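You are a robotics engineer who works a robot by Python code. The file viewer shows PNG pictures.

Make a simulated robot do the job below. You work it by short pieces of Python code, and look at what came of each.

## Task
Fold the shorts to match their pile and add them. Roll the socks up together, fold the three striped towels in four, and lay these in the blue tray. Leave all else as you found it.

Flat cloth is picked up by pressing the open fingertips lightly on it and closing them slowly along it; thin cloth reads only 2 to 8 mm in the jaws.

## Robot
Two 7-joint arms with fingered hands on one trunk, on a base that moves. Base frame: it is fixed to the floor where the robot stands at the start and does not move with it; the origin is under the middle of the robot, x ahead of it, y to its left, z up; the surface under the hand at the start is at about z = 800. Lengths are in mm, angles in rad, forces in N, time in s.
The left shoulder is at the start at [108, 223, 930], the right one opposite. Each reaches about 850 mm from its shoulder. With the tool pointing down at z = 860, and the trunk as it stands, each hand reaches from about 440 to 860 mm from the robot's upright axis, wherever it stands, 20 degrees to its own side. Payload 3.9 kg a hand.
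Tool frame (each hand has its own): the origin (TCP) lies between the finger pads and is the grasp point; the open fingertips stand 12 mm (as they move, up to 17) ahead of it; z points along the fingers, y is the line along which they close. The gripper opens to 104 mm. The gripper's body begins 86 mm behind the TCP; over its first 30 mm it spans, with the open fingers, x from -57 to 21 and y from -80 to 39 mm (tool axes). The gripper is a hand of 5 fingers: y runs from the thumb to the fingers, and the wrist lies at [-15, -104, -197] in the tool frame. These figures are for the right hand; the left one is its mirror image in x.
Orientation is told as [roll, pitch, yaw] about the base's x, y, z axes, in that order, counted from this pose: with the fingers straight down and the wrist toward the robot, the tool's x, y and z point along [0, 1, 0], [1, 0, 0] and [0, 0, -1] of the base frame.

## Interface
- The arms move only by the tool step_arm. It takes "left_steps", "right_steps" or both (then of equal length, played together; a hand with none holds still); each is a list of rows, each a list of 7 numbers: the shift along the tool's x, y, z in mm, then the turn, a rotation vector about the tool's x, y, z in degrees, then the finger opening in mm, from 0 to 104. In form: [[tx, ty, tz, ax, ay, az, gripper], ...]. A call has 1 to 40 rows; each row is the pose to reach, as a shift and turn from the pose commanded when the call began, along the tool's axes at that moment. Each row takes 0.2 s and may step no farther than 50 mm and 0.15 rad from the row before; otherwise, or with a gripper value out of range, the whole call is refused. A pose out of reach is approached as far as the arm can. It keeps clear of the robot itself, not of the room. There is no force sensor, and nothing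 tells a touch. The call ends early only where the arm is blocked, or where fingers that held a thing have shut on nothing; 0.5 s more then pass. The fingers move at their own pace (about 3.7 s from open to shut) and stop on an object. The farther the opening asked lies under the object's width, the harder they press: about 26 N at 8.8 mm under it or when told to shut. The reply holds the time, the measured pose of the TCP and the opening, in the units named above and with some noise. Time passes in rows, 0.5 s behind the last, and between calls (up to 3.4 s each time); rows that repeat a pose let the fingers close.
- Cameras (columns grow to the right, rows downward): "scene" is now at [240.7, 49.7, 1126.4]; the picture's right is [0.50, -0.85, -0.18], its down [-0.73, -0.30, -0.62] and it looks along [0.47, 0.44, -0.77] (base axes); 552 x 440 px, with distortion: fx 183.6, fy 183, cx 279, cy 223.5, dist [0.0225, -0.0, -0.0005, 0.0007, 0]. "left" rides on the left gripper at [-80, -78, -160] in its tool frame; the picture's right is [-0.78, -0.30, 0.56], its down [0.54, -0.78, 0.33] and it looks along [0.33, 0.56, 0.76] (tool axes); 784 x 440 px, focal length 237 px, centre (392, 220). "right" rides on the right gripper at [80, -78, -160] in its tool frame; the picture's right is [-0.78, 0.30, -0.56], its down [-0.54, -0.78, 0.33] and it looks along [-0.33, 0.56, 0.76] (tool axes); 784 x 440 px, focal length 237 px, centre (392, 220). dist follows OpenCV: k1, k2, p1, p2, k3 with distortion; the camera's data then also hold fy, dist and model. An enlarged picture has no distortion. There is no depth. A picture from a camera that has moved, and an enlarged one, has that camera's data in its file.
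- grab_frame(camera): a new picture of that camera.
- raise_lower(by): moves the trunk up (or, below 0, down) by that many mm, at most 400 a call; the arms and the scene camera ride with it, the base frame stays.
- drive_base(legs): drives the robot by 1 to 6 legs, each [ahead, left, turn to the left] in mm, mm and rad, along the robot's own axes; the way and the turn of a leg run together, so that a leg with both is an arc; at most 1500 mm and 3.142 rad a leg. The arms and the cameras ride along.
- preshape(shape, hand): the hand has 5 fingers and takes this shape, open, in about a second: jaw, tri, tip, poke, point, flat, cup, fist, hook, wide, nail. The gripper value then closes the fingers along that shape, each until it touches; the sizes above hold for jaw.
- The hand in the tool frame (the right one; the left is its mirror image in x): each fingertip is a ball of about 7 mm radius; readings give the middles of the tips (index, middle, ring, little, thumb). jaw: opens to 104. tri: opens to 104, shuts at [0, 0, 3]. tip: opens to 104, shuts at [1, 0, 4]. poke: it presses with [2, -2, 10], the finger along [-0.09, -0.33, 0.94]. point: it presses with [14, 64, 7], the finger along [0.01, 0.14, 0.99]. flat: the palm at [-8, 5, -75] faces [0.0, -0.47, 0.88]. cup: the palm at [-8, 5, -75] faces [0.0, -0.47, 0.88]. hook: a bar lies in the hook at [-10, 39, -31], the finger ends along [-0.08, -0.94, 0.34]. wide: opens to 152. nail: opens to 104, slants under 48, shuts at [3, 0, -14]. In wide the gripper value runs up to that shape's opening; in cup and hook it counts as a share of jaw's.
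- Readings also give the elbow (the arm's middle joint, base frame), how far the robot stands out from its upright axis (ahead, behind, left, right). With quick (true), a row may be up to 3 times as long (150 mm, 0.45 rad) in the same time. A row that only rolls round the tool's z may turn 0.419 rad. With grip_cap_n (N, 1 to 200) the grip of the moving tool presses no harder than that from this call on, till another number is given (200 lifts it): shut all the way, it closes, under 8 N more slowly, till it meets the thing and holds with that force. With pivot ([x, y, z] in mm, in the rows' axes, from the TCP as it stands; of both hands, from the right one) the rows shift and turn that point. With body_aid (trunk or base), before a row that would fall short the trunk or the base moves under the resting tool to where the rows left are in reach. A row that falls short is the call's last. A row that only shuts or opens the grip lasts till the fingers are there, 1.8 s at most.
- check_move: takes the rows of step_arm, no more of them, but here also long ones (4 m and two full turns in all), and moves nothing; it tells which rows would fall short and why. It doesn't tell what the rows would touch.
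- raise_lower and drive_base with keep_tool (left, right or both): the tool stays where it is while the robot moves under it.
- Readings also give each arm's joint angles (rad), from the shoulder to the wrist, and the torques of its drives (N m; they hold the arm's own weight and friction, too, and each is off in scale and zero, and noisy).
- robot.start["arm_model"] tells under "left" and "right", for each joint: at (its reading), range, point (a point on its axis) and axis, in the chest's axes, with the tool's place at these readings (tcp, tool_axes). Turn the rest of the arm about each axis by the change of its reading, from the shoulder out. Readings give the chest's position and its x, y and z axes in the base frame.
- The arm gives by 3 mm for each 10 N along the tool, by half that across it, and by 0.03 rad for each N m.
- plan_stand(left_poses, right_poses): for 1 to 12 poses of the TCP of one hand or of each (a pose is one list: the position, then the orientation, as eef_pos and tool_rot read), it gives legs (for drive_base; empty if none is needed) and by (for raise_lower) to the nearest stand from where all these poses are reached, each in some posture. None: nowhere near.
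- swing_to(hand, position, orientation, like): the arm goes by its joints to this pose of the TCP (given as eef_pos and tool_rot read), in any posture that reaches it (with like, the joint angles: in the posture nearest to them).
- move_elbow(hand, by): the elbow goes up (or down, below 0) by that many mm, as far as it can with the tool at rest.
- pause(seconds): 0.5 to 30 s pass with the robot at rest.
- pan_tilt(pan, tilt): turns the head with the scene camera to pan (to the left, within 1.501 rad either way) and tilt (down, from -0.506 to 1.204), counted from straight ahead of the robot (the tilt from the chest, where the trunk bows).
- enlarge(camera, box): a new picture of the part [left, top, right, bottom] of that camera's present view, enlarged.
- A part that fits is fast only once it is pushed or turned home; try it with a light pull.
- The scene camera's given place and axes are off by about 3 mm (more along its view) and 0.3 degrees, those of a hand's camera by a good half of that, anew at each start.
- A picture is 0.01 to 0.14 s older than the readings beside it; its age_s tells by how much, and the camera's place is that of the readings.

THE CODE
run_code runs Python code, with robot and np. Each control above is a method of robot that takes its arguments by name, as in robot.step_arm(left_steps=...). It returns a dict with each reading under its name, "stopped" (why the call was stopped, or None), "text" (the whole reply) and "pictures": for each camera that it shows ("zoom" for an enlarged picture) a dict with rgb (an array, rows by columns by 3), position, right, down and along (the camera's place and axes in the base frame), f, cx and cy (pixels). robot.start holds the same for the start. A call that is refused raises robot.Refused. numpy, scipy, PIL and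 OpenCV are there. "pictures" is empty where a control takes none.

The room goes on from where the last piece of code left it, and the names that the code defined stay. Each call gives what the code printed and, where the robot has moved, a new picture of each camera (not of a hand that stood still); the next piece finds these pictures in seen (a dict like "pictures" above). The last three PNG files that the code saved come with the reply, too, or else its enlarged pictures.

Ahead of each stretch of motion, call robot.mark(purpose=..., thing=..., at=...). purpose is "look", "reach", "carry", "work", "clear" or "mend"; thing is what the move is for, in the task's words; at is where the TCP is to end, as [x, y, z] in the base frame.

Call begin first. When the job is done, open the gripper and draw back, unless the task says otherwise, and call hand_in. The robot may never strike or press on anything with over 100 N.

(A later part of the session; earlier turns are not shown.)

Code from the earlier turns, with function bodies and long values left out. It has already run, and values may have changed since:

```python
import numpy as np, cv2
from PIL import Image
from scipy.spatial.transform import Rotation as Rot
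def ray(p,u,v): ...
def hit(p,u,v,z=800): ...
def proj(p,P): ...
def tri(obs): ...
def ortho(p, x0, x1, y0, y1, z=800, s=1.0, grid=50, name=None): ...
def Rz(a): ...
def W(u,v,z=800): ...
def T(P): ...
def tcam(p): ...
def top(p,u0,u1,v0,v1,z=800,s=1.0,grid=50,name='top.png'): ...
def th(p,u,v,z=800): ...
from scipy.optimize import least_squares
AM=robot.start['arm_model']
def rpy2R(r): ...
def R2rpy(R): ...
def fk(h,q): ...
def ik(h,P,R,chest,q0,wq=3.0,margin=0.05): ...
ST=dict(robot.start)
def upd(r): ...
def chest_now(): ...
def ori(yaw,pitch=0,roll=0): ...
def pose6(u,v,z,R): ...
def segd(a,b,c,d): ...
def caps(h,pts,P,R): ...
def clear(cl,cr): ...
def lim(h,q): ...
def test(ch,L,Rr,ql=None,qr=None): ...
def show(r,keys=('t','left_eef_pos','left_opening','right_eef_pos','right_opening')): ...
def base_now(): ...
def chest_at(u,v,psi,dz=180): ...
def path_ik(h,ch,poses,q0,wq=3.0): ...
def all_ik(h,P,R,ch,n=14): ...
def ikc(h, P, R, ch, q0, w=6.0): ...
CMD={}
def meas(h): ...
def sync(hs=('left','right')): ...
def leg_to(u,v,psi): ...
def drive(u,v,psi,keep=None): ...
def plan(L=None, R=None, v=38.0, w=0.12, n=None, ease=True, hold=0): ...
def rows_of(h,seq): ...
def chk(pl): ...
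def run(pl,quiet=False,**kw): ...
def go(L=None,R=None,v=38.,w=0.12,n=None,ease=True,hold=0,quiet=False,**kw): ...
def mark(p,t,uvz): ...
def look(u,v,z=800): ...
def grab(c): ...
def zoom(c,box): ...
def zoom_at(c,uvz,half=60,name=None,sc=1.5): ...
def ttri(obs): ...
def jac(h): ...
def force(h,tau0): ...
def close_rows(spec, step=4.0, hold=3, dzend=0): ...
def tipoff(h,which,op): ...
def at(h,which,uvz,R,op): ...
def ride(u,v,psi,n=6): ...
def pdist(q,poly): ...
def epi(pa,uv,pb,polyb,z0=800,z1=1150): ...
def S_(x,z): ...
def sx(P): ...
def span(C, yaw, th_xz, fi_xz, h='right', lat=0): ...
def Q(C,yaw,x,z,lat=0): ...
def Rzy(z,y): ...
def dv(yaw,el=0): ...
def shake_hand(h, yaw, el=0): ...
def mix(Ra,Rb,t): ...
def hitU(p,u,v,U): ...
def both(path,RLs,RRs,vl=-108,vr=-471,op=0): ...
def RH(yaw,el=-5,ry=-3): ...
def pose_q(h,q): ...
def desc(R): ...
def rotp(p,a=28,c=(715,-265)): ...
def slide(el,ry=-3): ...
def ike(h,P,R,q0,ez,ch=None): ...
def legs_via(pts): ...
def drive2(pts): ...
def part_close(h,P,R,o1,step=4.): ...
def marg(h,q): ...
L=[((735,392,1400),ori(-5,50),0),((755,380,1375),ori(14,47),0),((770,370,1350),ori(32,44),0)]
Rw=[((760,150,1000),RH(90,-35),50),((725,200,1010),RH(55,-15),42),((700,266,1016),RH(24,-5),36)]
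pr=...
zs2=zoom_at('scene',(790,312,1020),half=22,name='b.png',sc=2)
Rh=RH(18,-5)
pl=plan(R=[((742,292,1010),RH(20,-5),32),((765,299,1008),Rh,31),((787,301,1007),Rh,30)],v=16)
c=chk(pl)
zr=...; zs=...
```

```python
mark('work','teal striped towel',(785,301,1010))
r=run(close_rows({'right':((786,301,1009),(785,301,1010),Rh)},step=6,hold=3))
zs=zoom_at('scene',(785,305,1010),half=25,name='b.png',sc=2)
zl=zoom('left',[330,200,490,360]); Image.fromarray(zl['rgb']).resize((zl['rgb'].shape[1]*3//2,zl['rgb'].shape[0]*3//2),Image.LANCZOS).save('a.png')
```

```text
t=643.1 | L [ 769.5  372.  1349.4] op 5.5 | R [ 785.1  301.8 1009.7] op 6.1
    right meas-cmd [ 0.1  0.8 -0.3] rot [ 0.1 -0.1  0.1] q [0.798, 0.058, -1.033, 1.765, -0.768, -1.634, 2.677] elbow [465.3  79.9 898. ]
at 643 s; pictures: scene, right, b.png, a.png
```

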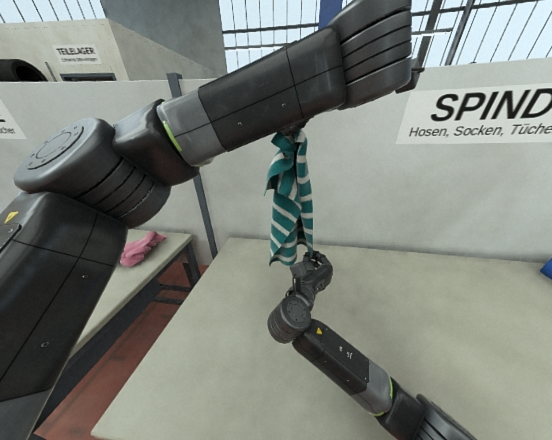

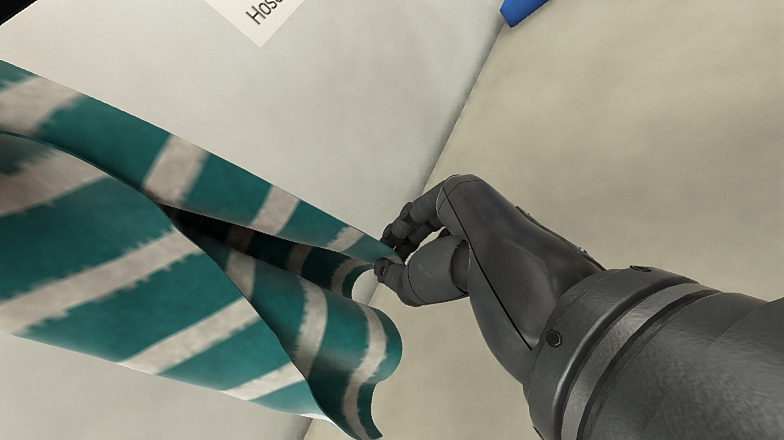

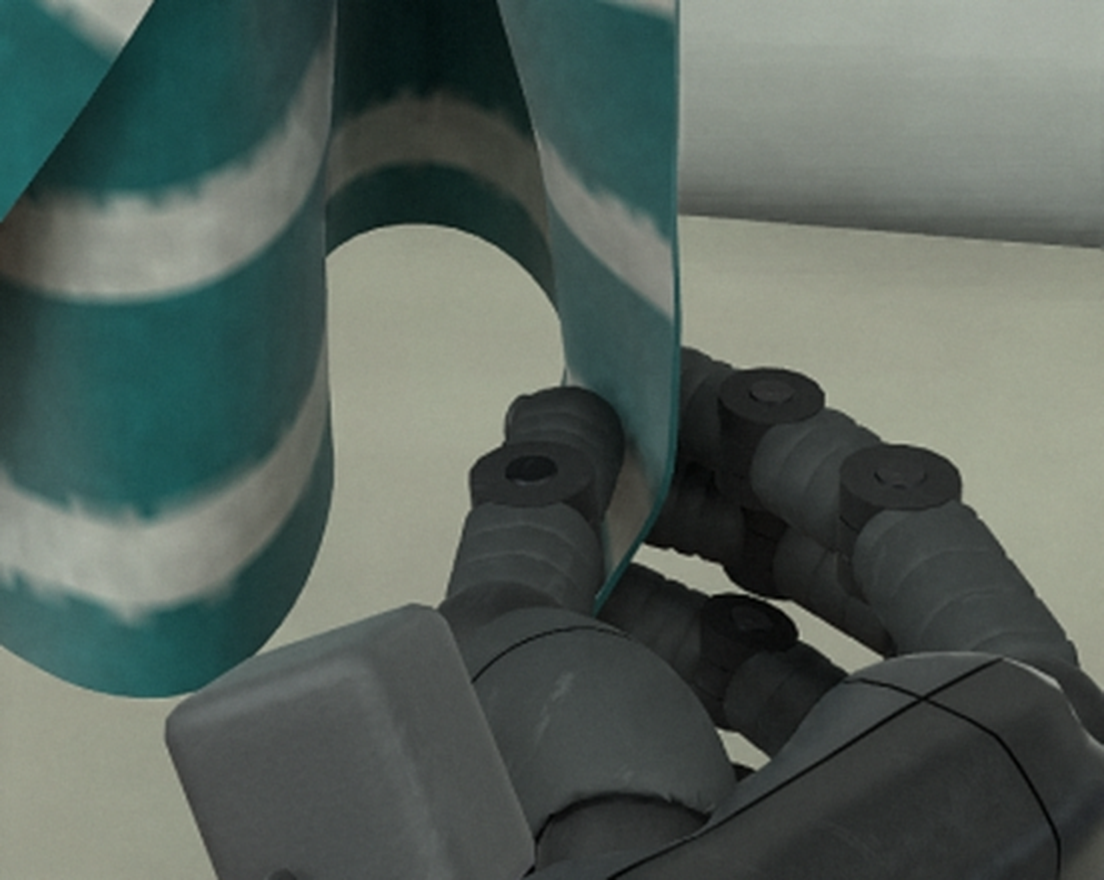

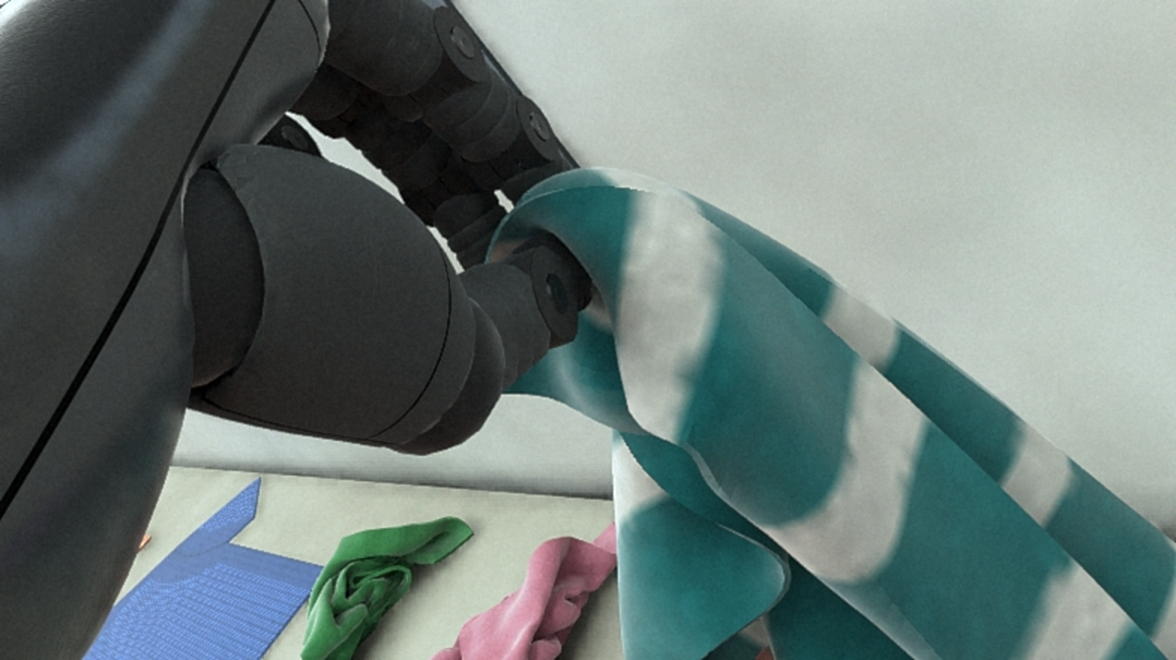

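```python
def LH(yaw,el=-5,ry=-3): return Rzy(dv(yaw,el),dv(yaw+90,ry))
Rt=ori(20,50)
L=[((765,420,1315),ori(12,44),0),((755,465,1240),ori(-12,42),0),((750,455,1150),ori(-30,40),0),((748,425,1100),ori(-40,40),0)]
Rw=[((775,245,1075),mix(Rh,Rt,.33),0),((760,195,1180),mix(Rh,Rt,.7),0),((750,185,1290),Rt,0),((745,195,1345),Rt,0)]
pl=plan(L=L,R=Rw,v=26,w=0.11); c=chk(pl)
print([int(np.linalg.norm(a[0]-b[0])) for a,b in zip(pl['left'],pl['right'])])
```

```text
CHECK: every row is in reach
left fingertips at the last pose, as now bent (base frame): [[532.0, 674.0, 1103.0], [535.0, 691.0, 1103.0], [536.0, 707.0, 1102.0], [534.0, 724.0, 1113.0], [522.0, 681.0, 1096.0]]
right fingertips at the last pose, as now bent (base frame): [[614.0, 479.0, 1350.0], [625.0, 467.0, 1351.0], [633.0, 451.0, 1348.0], [636.0, 435.0, 1358.0], [608.0, 468.0, 1340.0]]
[343, 335, 327, 318, 309, 301, 294, 288, 284, 282, 281, 279, 277, 274, 273, 276, 283, 293, 307, 318, 329, 336]
at 643 s; pictures: scene
```

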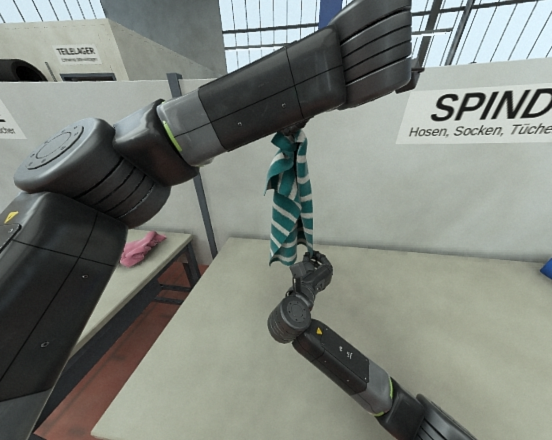

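```python
mark('carry','teal striped towel',(745,195,1345)); run(pl)
zs=zoom_at('scene',(745,320,1130),half=130,name='b.png',sc=2)
```

```text
t=648.6 | L [ 747.7  426.1 1099.6] op 5.5 | R [ 745.2  195.4 1344.9] op 6.1
    left meas-cmd [-0.3  1.1 -0.4] rot [-0.3  0.2  0.3] q [1.555, 1.059, -1.3, 2.037, 1.033, -0.503, 0.597] elbow [ 413.7  803.5 1126. ]
    right meas-cmd [ 0.2  0.4 -0.1] rot [ 0.1 -0.  -0. ] q [1.892, 0.742, -0.983, 1.906, 0.874, -1.176, 0.866] elbow [ 482.1 -127.8 1209. ]
at 650 s; pictures: scene, right, left, b.png
```

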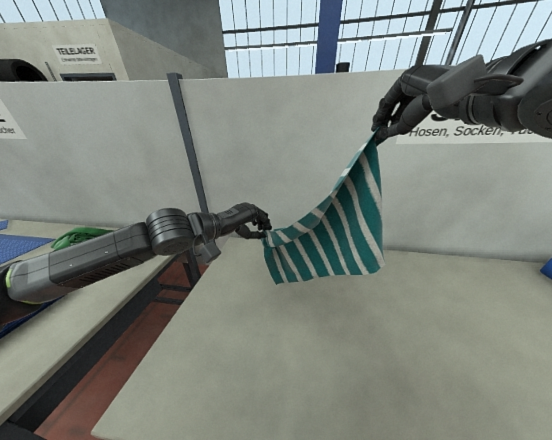

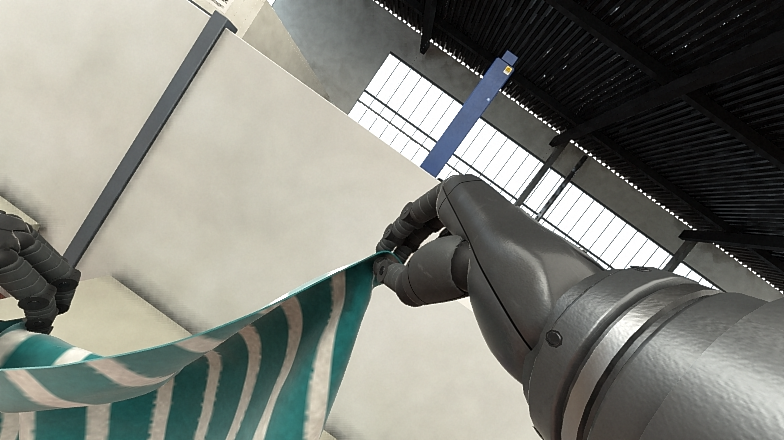

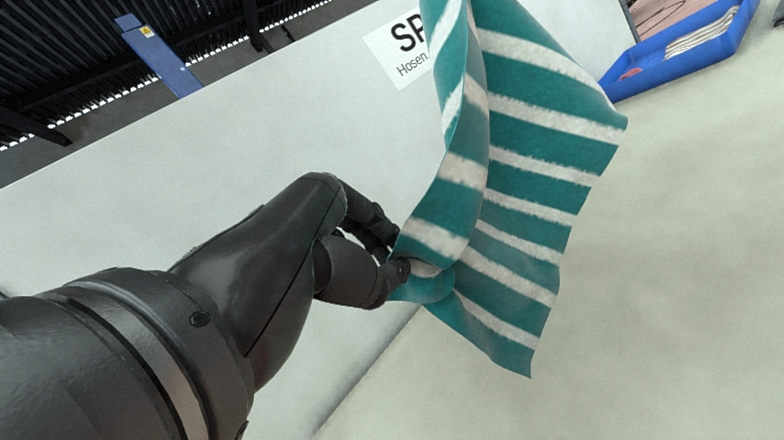

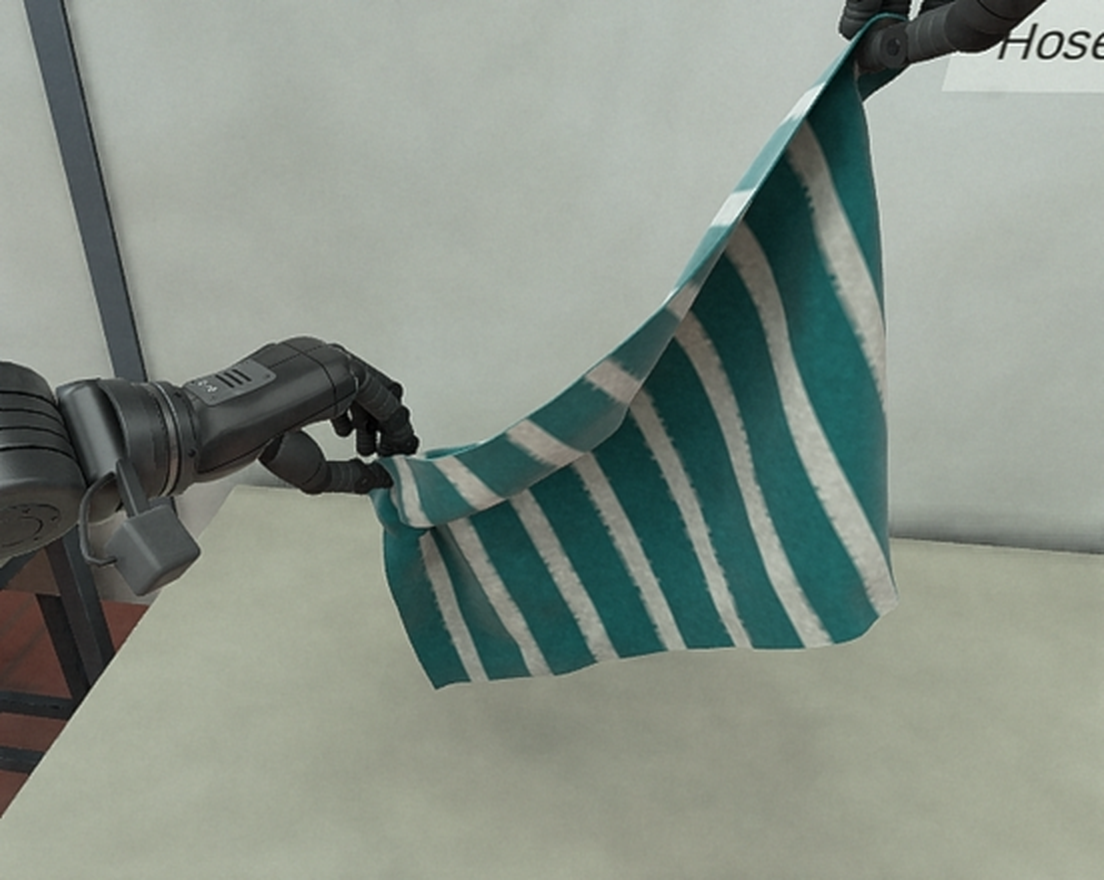

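```python
Rl=CMD['left'][1]
L=[((746,422,1098),Rl,16),((738,428,1098),Rl,34),((715,430,1070),mix(Rl,LH(-70,-20),.5),36),((700,400,1030),LH(-66,-15),36),((695,350,1005),LH(-62,-5),34)]
pl=plan(L=L,v=22,w=0.11); pl['left']=[(CMD['left'][0],Rl,o) for o in (8,16)]+[(p,R_,max(o,16)) for p,R_,o in pl['left']]
c=chk(pl)
if 'short' not in c['text']:
    mark('reach','teal striped towel',(695,350,1005)); run(pl)
    look(740,260,1080)
    zs=zoom_at('scene',(745,220,1030),half=70,name='b.png',sc=2)
    pL=grab('left'); Image.fromarray(pL['rgb']).resize((1568,880),Image.LANCZOS).save('a.png')
```

```text
CHECK: every row is in reach
left fingertips at the last pose, as now bent (base frame): [[515.0, 598.0, 1010.0], [511.0, 597.0, 993.0], [505.0, 596.0, 978.0], [495.0, 606.0, 964.0], [503.0, 589.0, 1006.0]]
t=656.1 | L [ 694.6  350.5 1005.5] op 35.9 | R [ 744.8  194.7 1345. ] op 6.1
    left meas-cmd [-0.4  0.5  0.5] rot [-0.1  0.2  0.2] q [0.553, 0.691, -0.806, 2.278, -0.126, -0.84, 2.484] elbow [370.9 724.9 911. ]
at 660 s; pictures: scene, left, b.png, a.png
```

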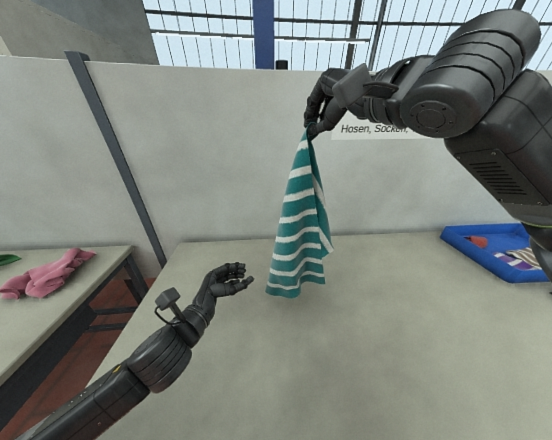

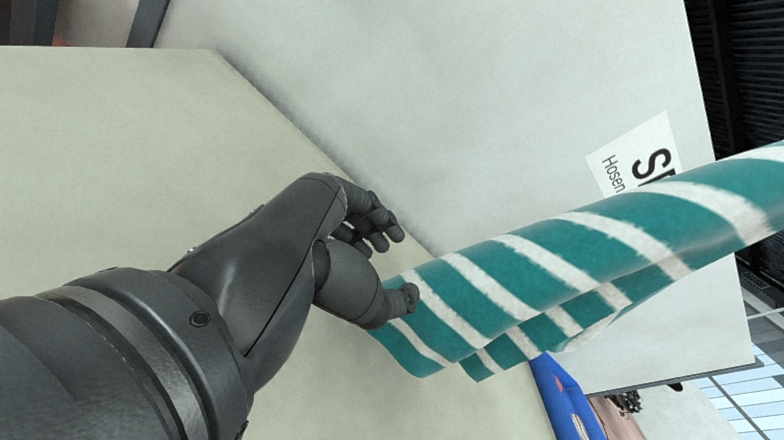

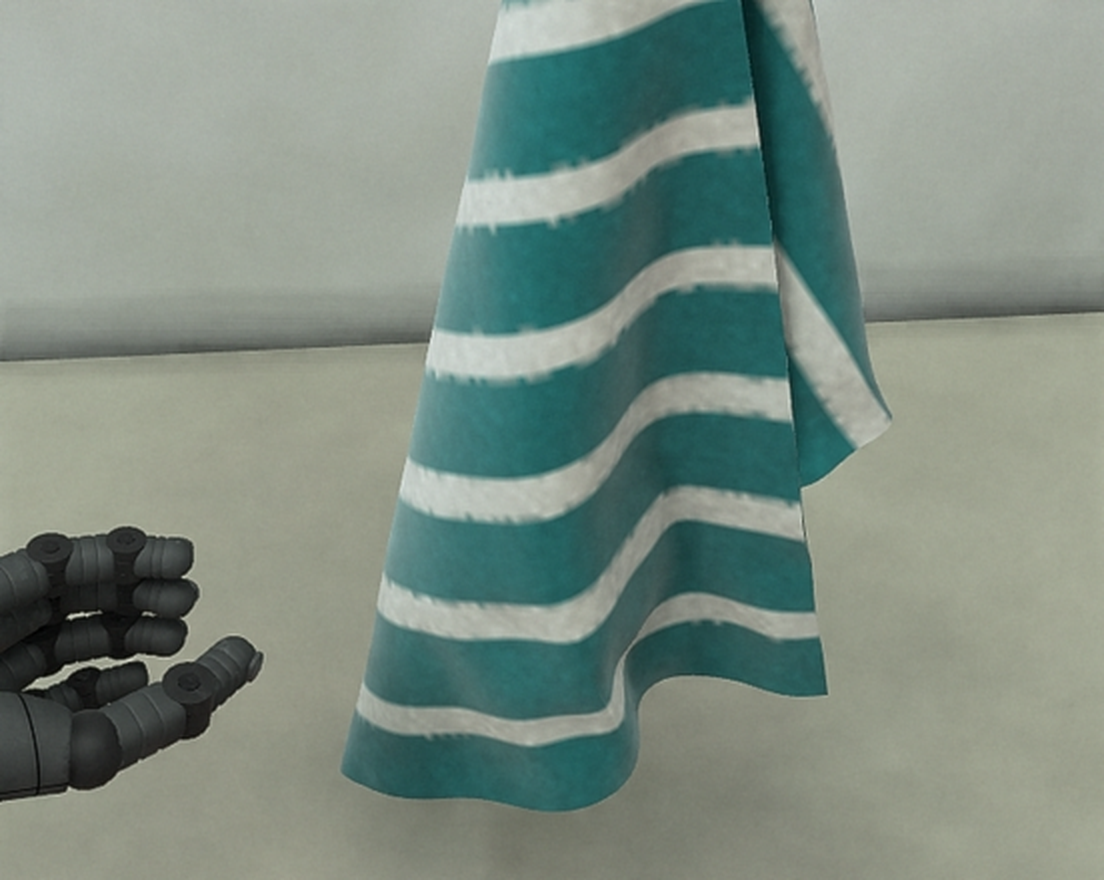

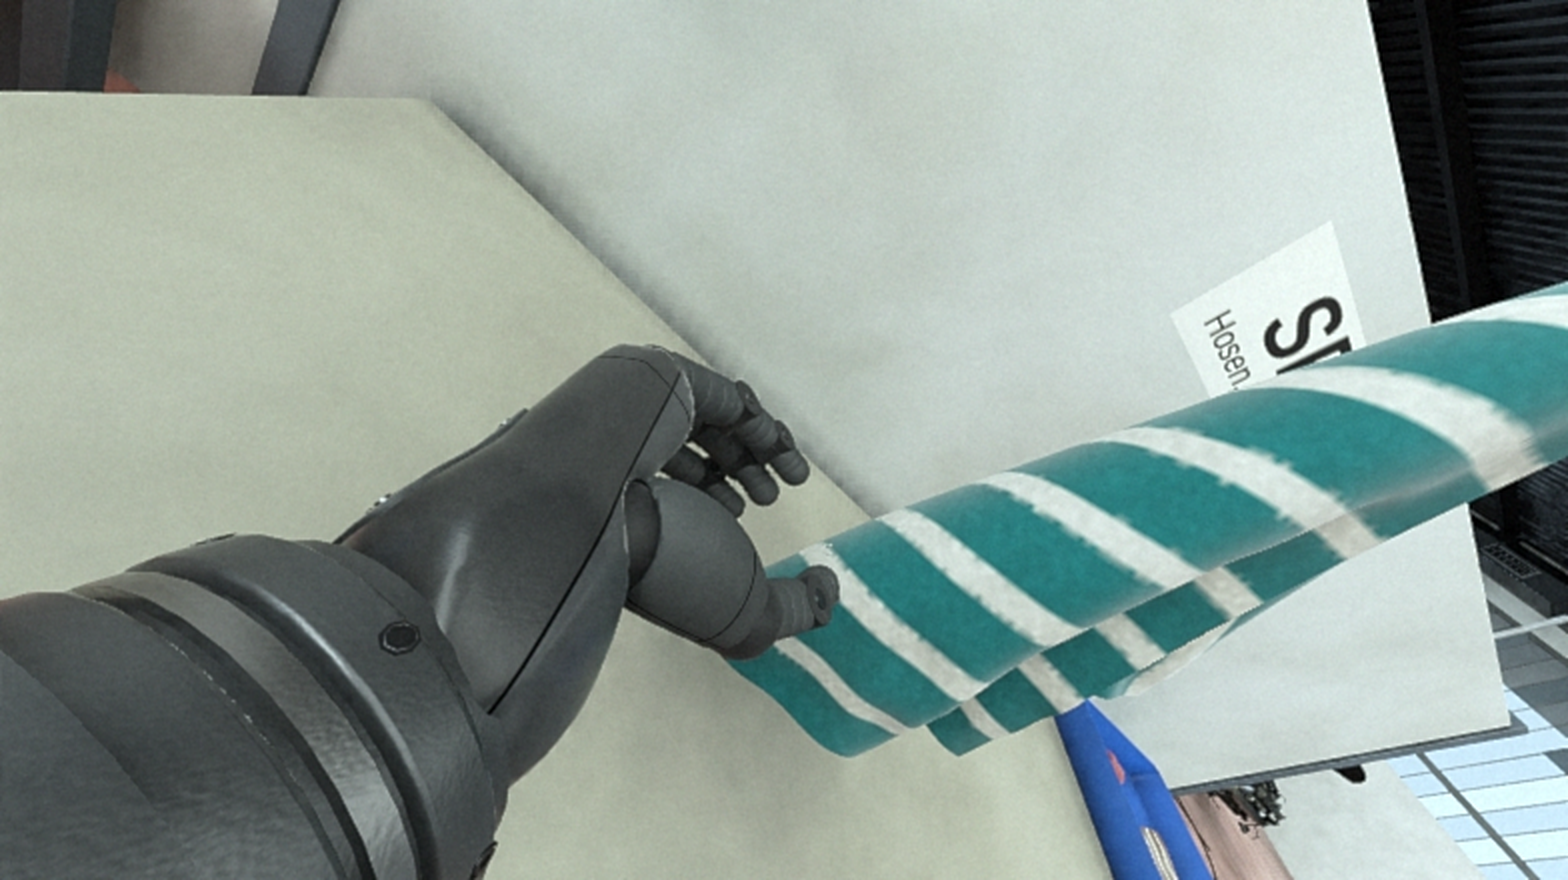

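```python
B=ttri([(zs,827/2,694/2),(pL,961/2,756/2)]); print('B',B)
print('w0 edge',ttri([(zs,817/2,625/2),(pL,998/2,735/2)]))
print('pleat',ttri([(zs,590/2,802/2),(pL,850/2,756/2)]))
for z in (975,985,995): print(z,th(zs,700/2,676/2,z),th(zs,760/2,690/2,z))
ch=chest_now(); ql=np.array(ST['left_joint angles']); qr=np.array(ST['right_joint angles'])
for P in [(780,230,1320),(780,150,1320),(830,230,1320)]:
  for yaw in (-35,-50,-65):
    for pit in (25,45):
        q,e,_=ikc('right',W(*P),ori(yaw,pit),ch,qr); print(P,yaw,pit,round(e,1),marg('right',q),np.round(q,2))
for P in [(760,280,980),(760,200,980),(800,240,980)]:
  for yaw in (-25,-10,5):
    q,e,_=ikc('left',W(*P),LH(yaw,-5),ch,ql); print(P,yaw,round(e,1),marg('left',q),np.round(q,2))
```

```text
B (array([698.5, 122.1, 947. ]), array([3.6, 3.6]))
w0 edge (array([702.4, 128.9, 978.1]), array([2.6, 2.6]))
pleat (array([672.3, 215.2, 927.2]), array([2.5, 2.5]))
975 [681.4 176.7 975. ] [673.4 157.2 975. ]
985 [672.5 179.7 985. ] [664.7 160.7 985. ]
995 [663.6 182.7 995. ] [656.  164.2 995. ]
(780, 230, 1320) -35 25 0.1 (0.25, 6) [ 2.5  0.1 -1.8  1.1  1.3 -1.8  1.4]
(780, 230, 1320) -35 45 0.1 (0.22, 6) [ 2.5  0.1 -1.9  1.4  1.  -1.8  1.6]
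(780, 230, 1320) -50 25 0.2 (0.12, 6) [ 2.4 -0.1 -1.9  0.8  1.3 -1.9  1.4]
(780, 230, 1320) -50 45 0.2 (0.09, 6) [ 2.5 -0.1 -2.   1.1  1.1 -1.9  1.6]
(780, 230, 1320) -65 25 3.5 (0.03, 6) [ 2.3 -0.4 -2.1  0.3  1.3 -2.   1.3]
(780, 230, 1320) -65 45 0.4 (0.03, 6) [ 2.4 -0.3 -2.2  0.7  1.2 -2.   1.5]
(780, 150, 1320) -35 25 0.1 (0.27, 6) [ 2.5  0.3 -1.8  1.3  1.2 -1.7  1.4]
(780, 150, 1320) -35 45 0.1 (0.23, 6) [ 2.4  0.3 -1.8  1.6  0.9 -1.8  1.6]
(780, 150, 1320) -50 25 0.1 (0.16, 6) [ 2.5  0.1 -1.9  1.1  1.3 -1.9  1.5]
(780, 150, 1320) -50 45 0.1 (0.13, 6) [ 2.5  0.1 -2.   1.4  1.  -1.9  1.6]
(780, 150, 1320) -65 25 0.2 (0.03, 6) [ 2.4 -0.1 -2.   0.8  1.3 -2.   1.5]
(780, 150, 1320) -65 45 0.2 (0.03, 6) [ 2.5 -0.1 -2.2  1.   1.2 -2.   1.6]
(830, 230, 1320) -35 25 0.1 (0.3, 6) [ 2.3 -0.  -1.7  0.8  1.1 -1.7  1.2]
(830, 230, 1320) -35 45 0.1 (0.26, 6) [ 2.3  0.1 -1.8  1.2  0.8 -1.7  1.5]
(830, 230, 1320) -50 25 1.2 (0.11, 2) [ 2.2 -0.3 -1.6  0.3  0.8 -1.8  1.2]
(830, 230, 1320) -50 45 0.2 (0.13, 6) [ 2.2 -0.1 -1.8  0.8  0.7 -1.9  1.4]
(830, 230, 1320) -65 25 31.4 (0.03, 2) [ 2.2 -0.4 -1.6  0.2  0.7 -1.9  1.2]
(830, 230, 1320) -65 45 14.0 (0.03, 2) [ 2.1 -0.4 -1.6  0.4  0.3 -1.9  1.3]
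(760, 280, 980) -25 0.1 (0.32, 2) [ 0.5 -0.1 -0.8  1.8 -1.  -1.3  2.5]
(760, 280, 980) -10 0.2 (0.19, 2) [ 0.6 -0.2 -0.9  1.6 -1.1 -1.6  2.6]
(760, 280, 980) 5 0.3 (0.06, 2) [ 0.7 -0.3 -0.9  1.3 -1.3 -1.8  2.8]
(760, 200, 980) -25 0.2 (0.19, 2) [ 0.6 -0.2 -1.   1.6 -1.  -1.4  2.6]
(760, 200, 980) -10 0.3 (0.04, 2) [ 0.7 -0.4 -1.   1.3 -1.1 -1.7  2.8]
(760, 200, 980) 5 23.4 (0.03, 2) [ 0.9 -0.4 -1.2  1.1 -0.8 -2.   3. ]
(800, 240, 980) -25 0.2 (0.25, 2) [ 0.6 -0.1 -0.9  1.6 -0.9 -1.3  2.6]
(800, 240, 980) -10 0.3 (0.12, 2) [ 0.7 -0.3 -0.9  1.3 -1.1 -1.6  2.8]
(800, 240, 980) 5 4.7 (0.03, 2) [ 0.9 -0.4 -1.1  1.  -0.9 -1.9  3. ]
at 660 s; pictures: none, as the robot has not moved
```

```python
Rw=[((770,195,1345),ori(-5,49),0),((795,200,1345),ori(-30,47),0),((812,208,1345),ori(-52,45),0)]
L=[((670,345,995),LH(-48,-5),34),((650,318,980),LH(-33,-5),34),((640,275,968),LH(-18,-5),34)]
pl=plan(L=L,R=Rw,v=24,w=0.09); c=chk(pl)
if 'short' not in c['text']:
    mark('reach','teal striped towel',(640,275,968)); run(pl)
    zs=zoom_at('scene',(740,235,985),half=50,name='b.png',sc=2)
    pL=grab('left'); Image.fromarray(pL['rgb']).resize((1568,880),Image.LANCZOS).save('a.png')
```

```text
CHECK: every row is in reach
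left fingertips at the last pose, as now bent (base frame): [[486.0, 527.0, 972.0], [484.0, 526.0, 955.0], [479.0, 525.0, 939.0], [464.0, 526.0, 925.0], [488.0, 478.0, 969.0]]
right fingertips at the last pose, as now bent (base frame): [[678.0, 507.0, 1350.0], [670.0, 493.0, 1349.0], [658.0, 480.0, 1348.0], [644.0, 472.0, 1358.0], [666.0, 510.0, 1341.0]]
t=664.6 | L [640.  275.3 968.1] op 35.9 | R [ 812.   207.9 1344.6] op 5.9
    left meas-cmd [0.  0.3 0.1] rot [-0.1  0.1  0.2] q [0.372, -0.063, -1.15, 1.986, -1.222, -1.684, 2.56] elbow [343.  488.2 828. ]
    right meas-cmd [ 0.  -0.1 -0.4] rot [ 0.2 -0.   0.1] q [2.175, -0.072, -1.499, 0.916, 0.422, -2.009, 1.269] elbow [ 517.9  125.  1304. ]
at 667 s; pictures: scene, right, left, b.png, a.png
```

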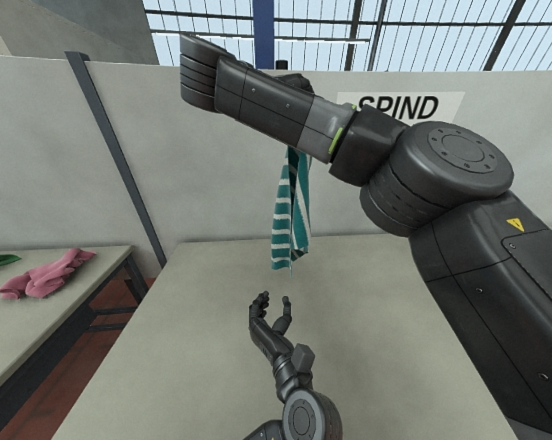

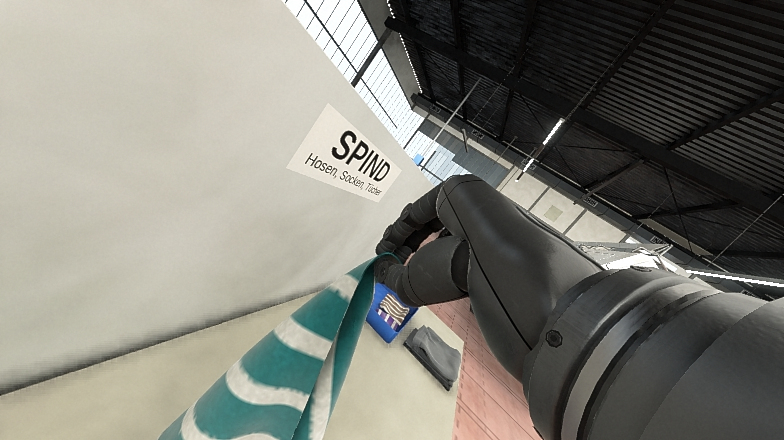

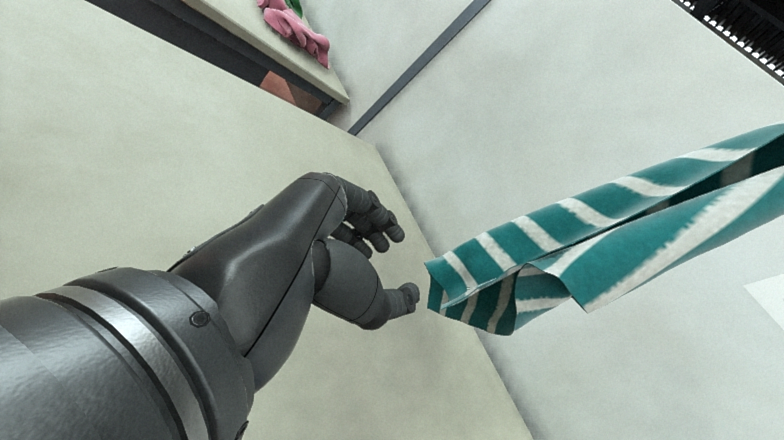

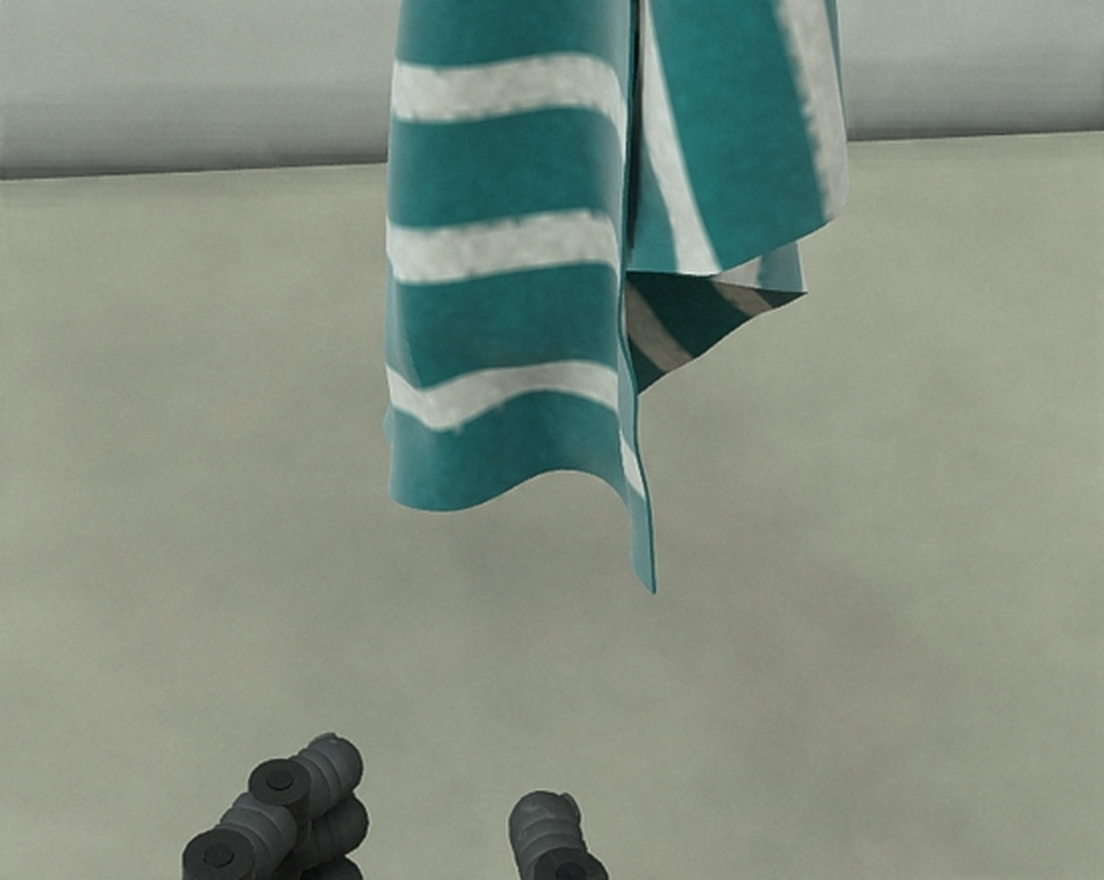

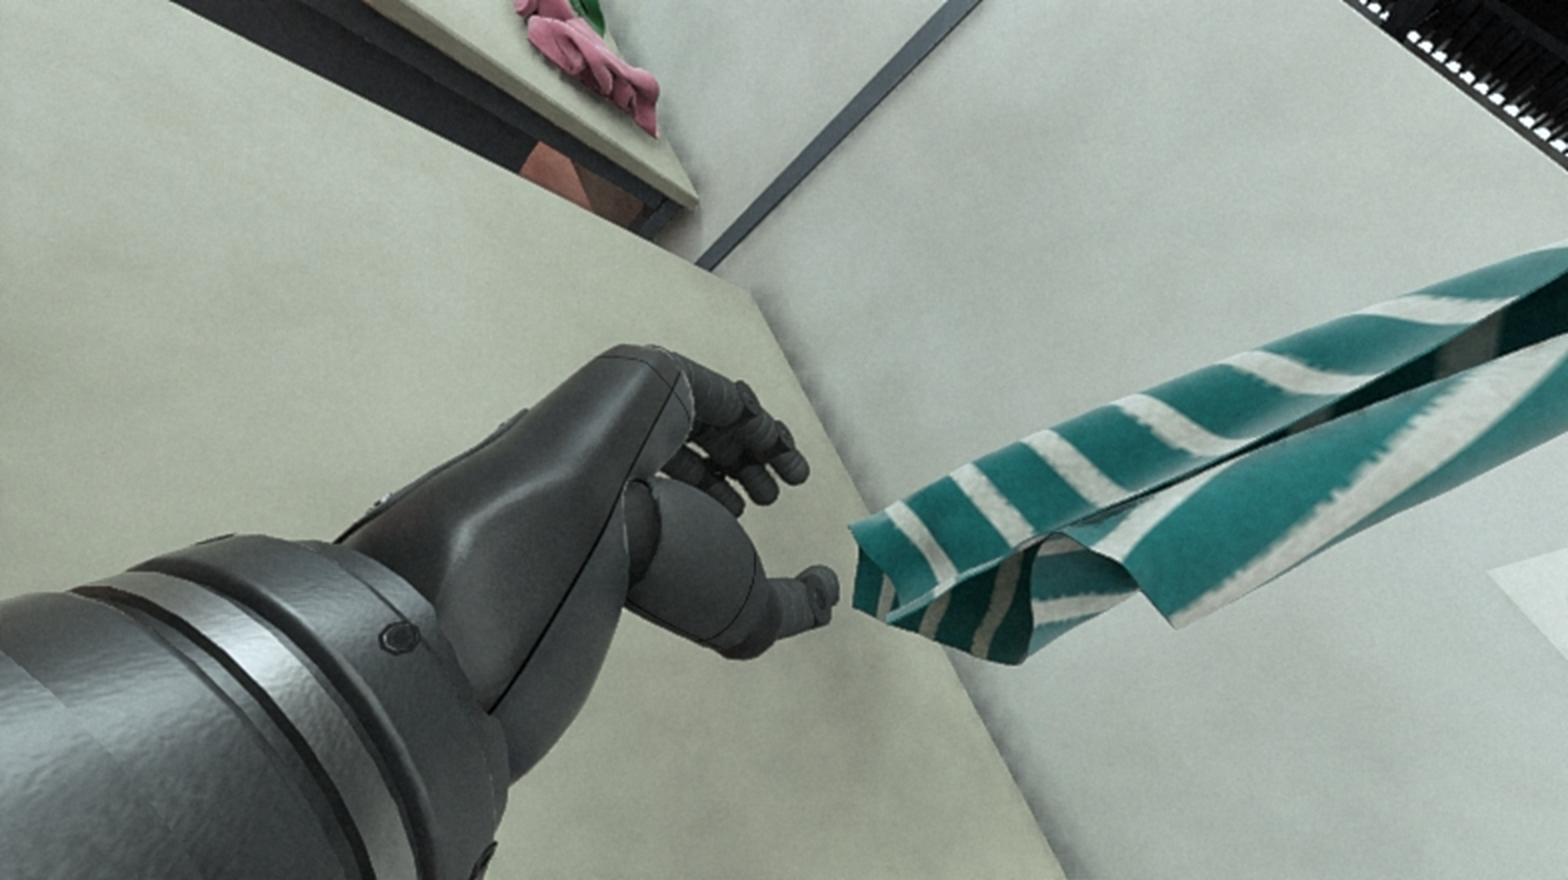

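```python
zl=zoom('left',[410,250,530,340]); Image.fromarray(zl['rgb']).resize((zl['rgb'].shape[1]*2,zl['rgb'].shape[0]*2),Image.LANCZOS).save('a.png')
print('B',ttri([(zs,655/2,593/2),(pL,888/2,621/2)]))
print('bend',ttri([(zs,570/2,470/2),(pL,873/2,563/2)]))
print('Dlow',ttri([(zs,832/2,220/2),(pL,1175/2,627/2)]))
print('far',ttri([(zs,806/2,293/2),(pL,1018/2,664/2)]))
ch=chest_now(); ql=np.array(ST['left_joint angles'])
print(T(ch[0]),np.degrees(np.arcsin(-ch[1][2,0])))
# self-motion of the left arm at the grasp pose
def selfmotion(h,P,R,ch,q0,zs_):
    cp,cR=ch; Pc=cR.T@(np.array(P)-cp); Rc=cR.T@R; rg=np.array(AM[h]['range'])
    for zz in zs_:
        def f(q):
            p,r,pts=fk(h,q); return np.r_[p-Pc,300*Rot.from_matrix(r@Rc.T).as_rotvec(),0.2*((cR@pts[3]+cp)[2]-zz)]
        s=least_squares(f,np.clip(q0,rg[:,0]+.01,rg[:,1]-.01),bounds=(rg[:,0],rg[:,1])); q0=s.x
        print(zz,round(float(np.linalg.norm(s.fun[:6])),1),np.round(s.x,2),T(cR@fk(h,s.x)[2][3]+cp))
selfmotion('left',W(745,218,962),LH(-18,-5),ch,ql,[840,870,900,930,960])
selfmotion('left',W(640,275,968),LH(-18,-5),ch,ql,[828,870,900,930])
```

```text
B (array([717. , 214.7, 951.2]), array([4.6, 4.6]))
bend (array([779.2, 236.3, 934.5]), array([11.8, 11.8]))
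Dlow (array([ 736. ,  168.5, 1061.5]), array([1.4, 1.4]))
far (array([817.5, 149.2, 971.3]), array([2.2, 2.2]))
[ 199.8  303.7 1138.8] 4.025474633374775
840 0.4 [ 0.4 -0.4 -0.8  1.5 -1.3 -1.3  2.6] [345.1 395.1 855.2]
870 0.0 [ 0.6 -0.2 -1.1  1.5 -1.1 -1.6  2.7] [408.8 440.6 870. ]
900 0.0 [ 0.8 -0.1 -1.2  1.5 -0.8 -1.7  2.9] [456.7 466.  900. ]
930 0.0 [ 0.9 -0.1 -1.4  1.5 -0.7 -1.8  3. ] [487.5 477.1 930. ]
960 1.2 [ 1.  -0.1 -1.4  1.5 -0.6 -1.9  3. ] [494.4 478.8 938.2]
828 0.0 [ 0.4 -0.1 -1.1  2.  -1.2 -1.7  2.6] [342.7 489.1 828. ]
870 0.0 [ 0.7  0.  -1.4  2.  -1.  -2.   2.7] [428.3 519.9 870. ]
900 0.9 [ 0.7  0.1 -1.4  2.  -0.9 -2.   2.8] [435.8 522.1 875.5]
930 2.0 [ 0.7  0.1 -1.4  2.  -0.9 -2.   2.8] [437.2 522.9 876.5]
at 667 s; pictures: a.png
```

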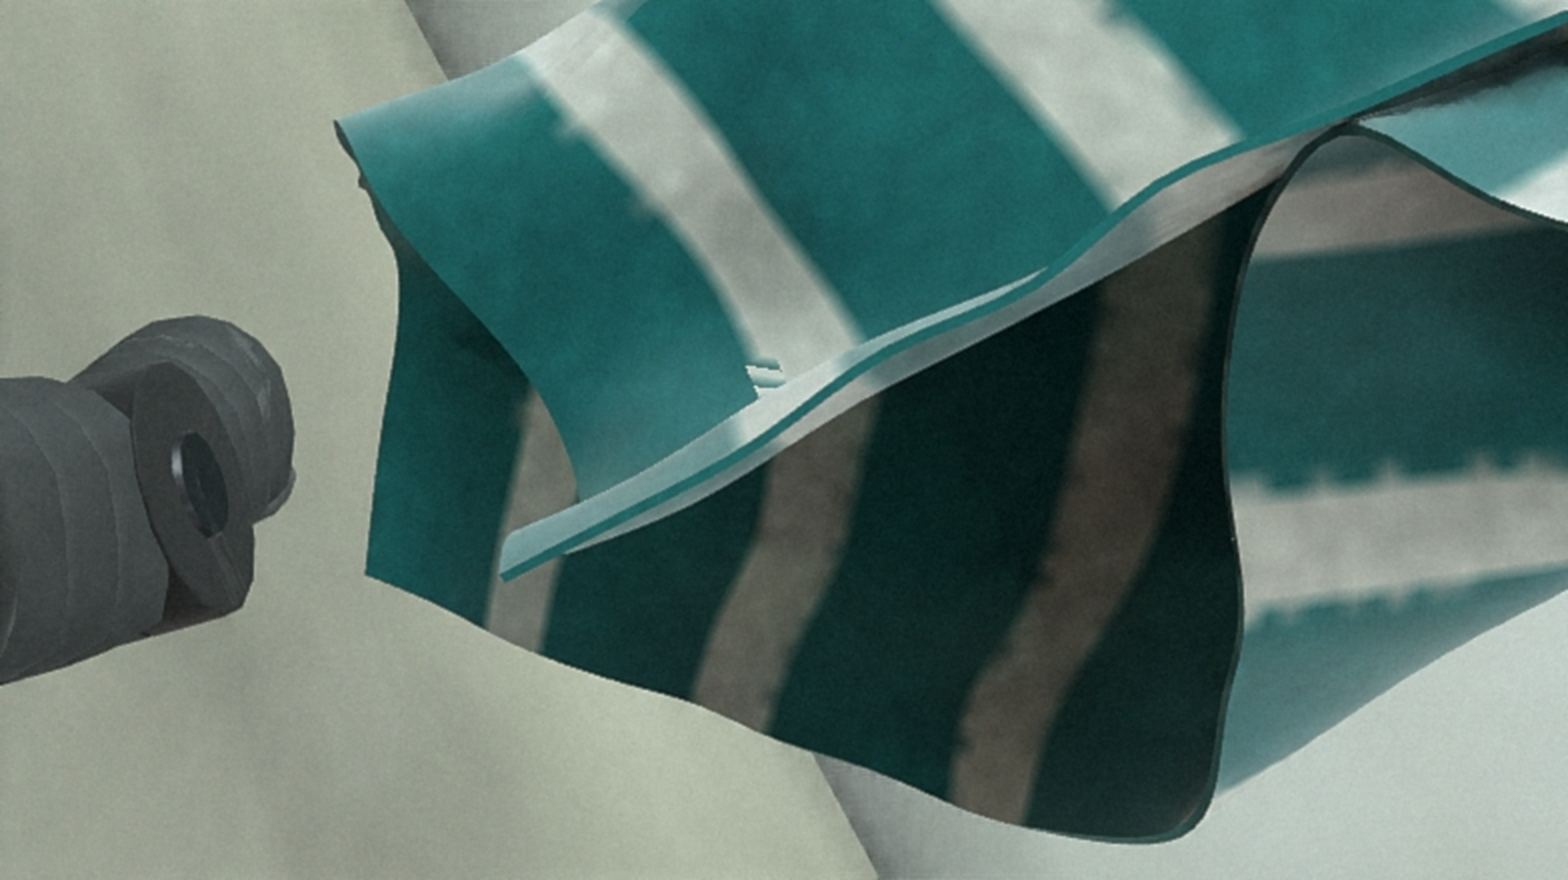

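```python
zs=zoom_at('scene',(735,220,965),half=22,name='b.png',sc=2)
zl=zoom('left',[410,250,530,340]); Image.fromarray(zl['rgb']).resize((zl['rgb'].shape[1]*2,zl['rgb'].shape[0]*2),Image.LANCZOS).save('a.png')
selfmotion('left',W(738,218,965),LH(-18,-18),ch,ql,[850,870,900,930])
selfmotion('left',W(690,235,978),LH(-18,-18),ch,ql,[850,870,900,930])
```

```text
850 0.5 [ 0.5 -0.4 -0.8  1.6 -1.1 -1.5  2.3] [360.7 384.4 867. ]
870 0.0 [ 0.5 -0.3 -0.9  1.6 -1.1 -1.6  2.4] [383.5 401.7 870. ]
900 0.0 [ 0.8 -0.2 -1.1  1.6 -0.8 -1.8  2.6] [450.6 446.8 900. ]
930 0.0 [ 0.9 -0.1 -1.3  1.6 -0.6 -1.9  2.7] [484.8 464.7 930. ]
850 0.0 [ 0.3 -0.4 -0.9  1.8 -1.2 -1.6  2.2] [332.5 392.8 851.7]
870 0.0 [ 0.6 -0.2 -1.1  1.8 -0.9 -1.8  2.4] [409.9 442.9 870. ]
900 0.0 [ 0.8 -0.1 -1.2  1.8 -0.7 -2.   2.6] [457.  467.2 900. ]
930 1.1 [ 0.8 -0.1 -1.2  1.8 -0.7 -2.   2.6] [462.  469.6 904.2]
at 667 s; pictures: b.png, a.png
```

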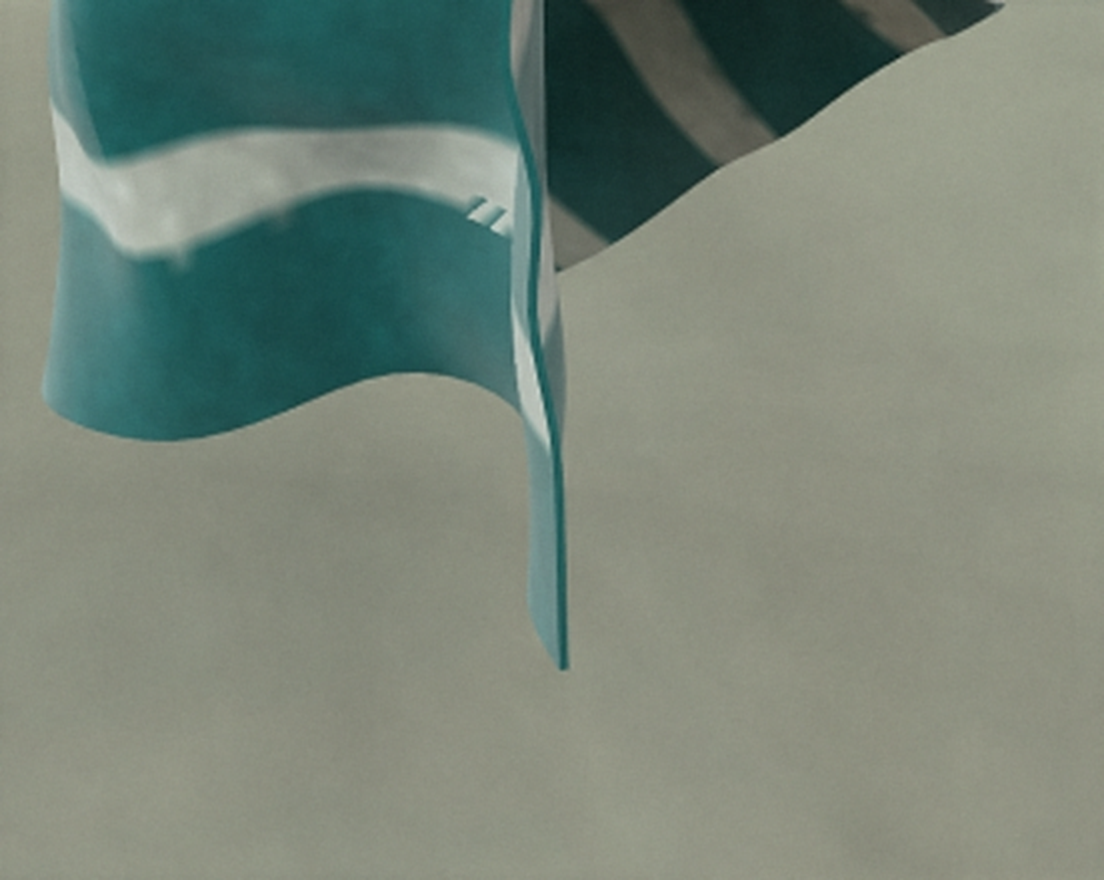

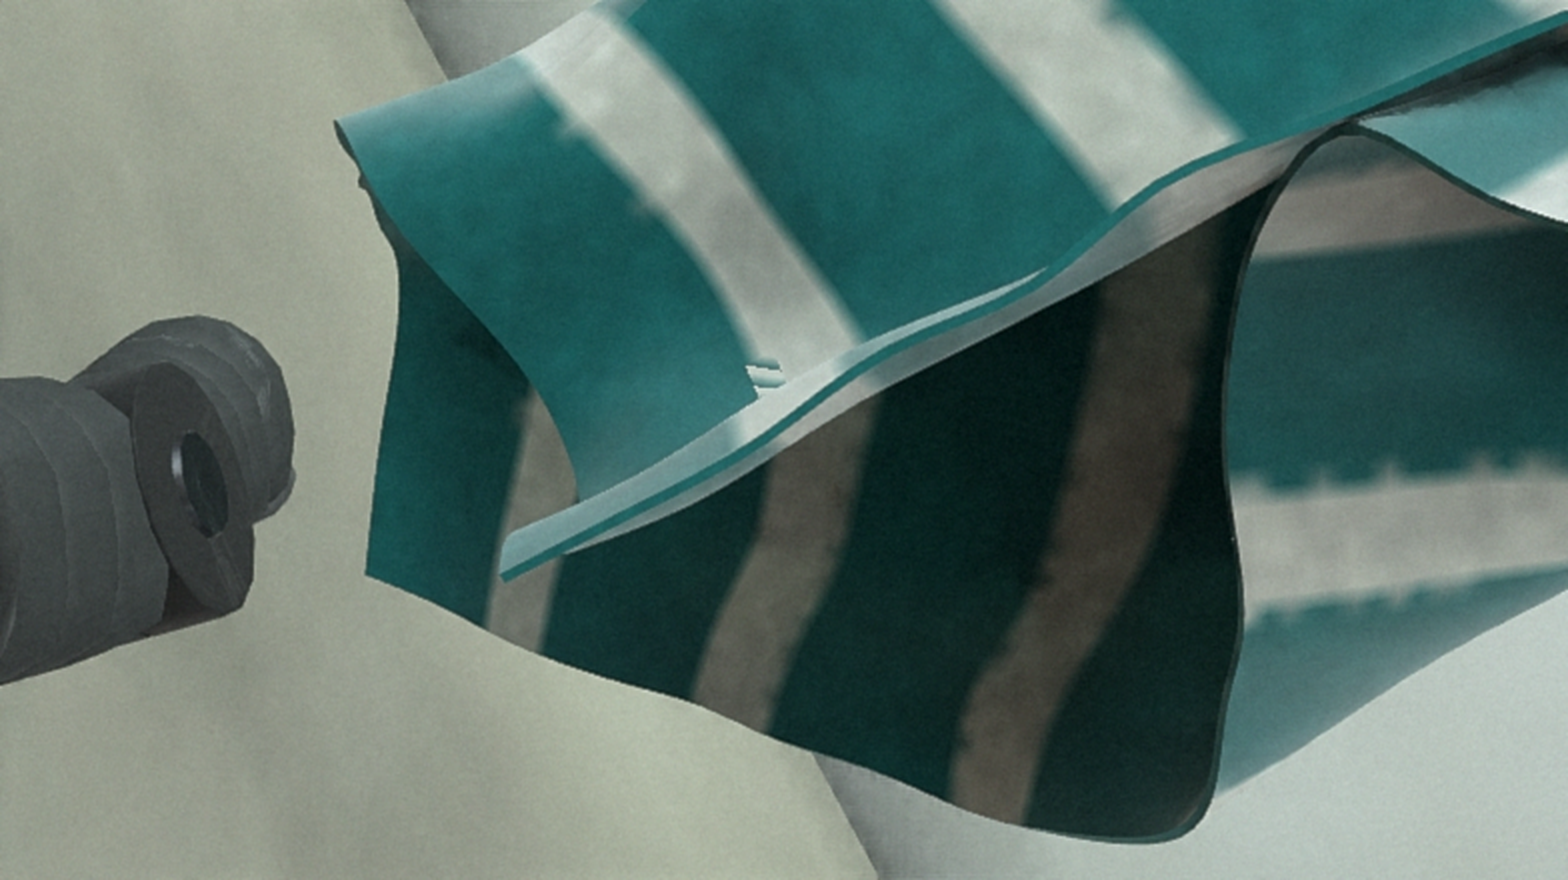

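```python
print('B',ttri([(zs,565/2,668/2),(zl,505/2,579/2)]))
print('w0 lo',ttri([(zs,555/2,450/2),(zl,750/2,450/2)]))
print('w0 hi',ttri([(zs,538/2,345/2),(zl,858/2,370/2)]))
print('mark',ttri([(zs,485/2,214/2),(zl,762/2,375/2)]))
print(T(zl['position']),T(zs['position']))
# cross-check both cameras on the left thumb tip
P=meas('left')[0]+meas('left')[1]@tipoff('left','thumb',35.9); print(proj(zl,P)*2)
```

```text
B (array([716.3, 221.6, 949.1]), array([0.1, 0.1]))
w0 lo (array([723.3, 222.9, 978. ]), array([0.1, 0.1]))
w0 hi (array([726.9, 225.1, 991.4]), array([0.1, 0.1]))
mark (array([779.8, 223.6, 964.3]), array([0., 0.]))
[ 473.3  252.7 1066.8] [ 328.   295.8 1372.7]
[[183.4 441.1]]
at 667 s; pictures: none, as the robot has not moved
```

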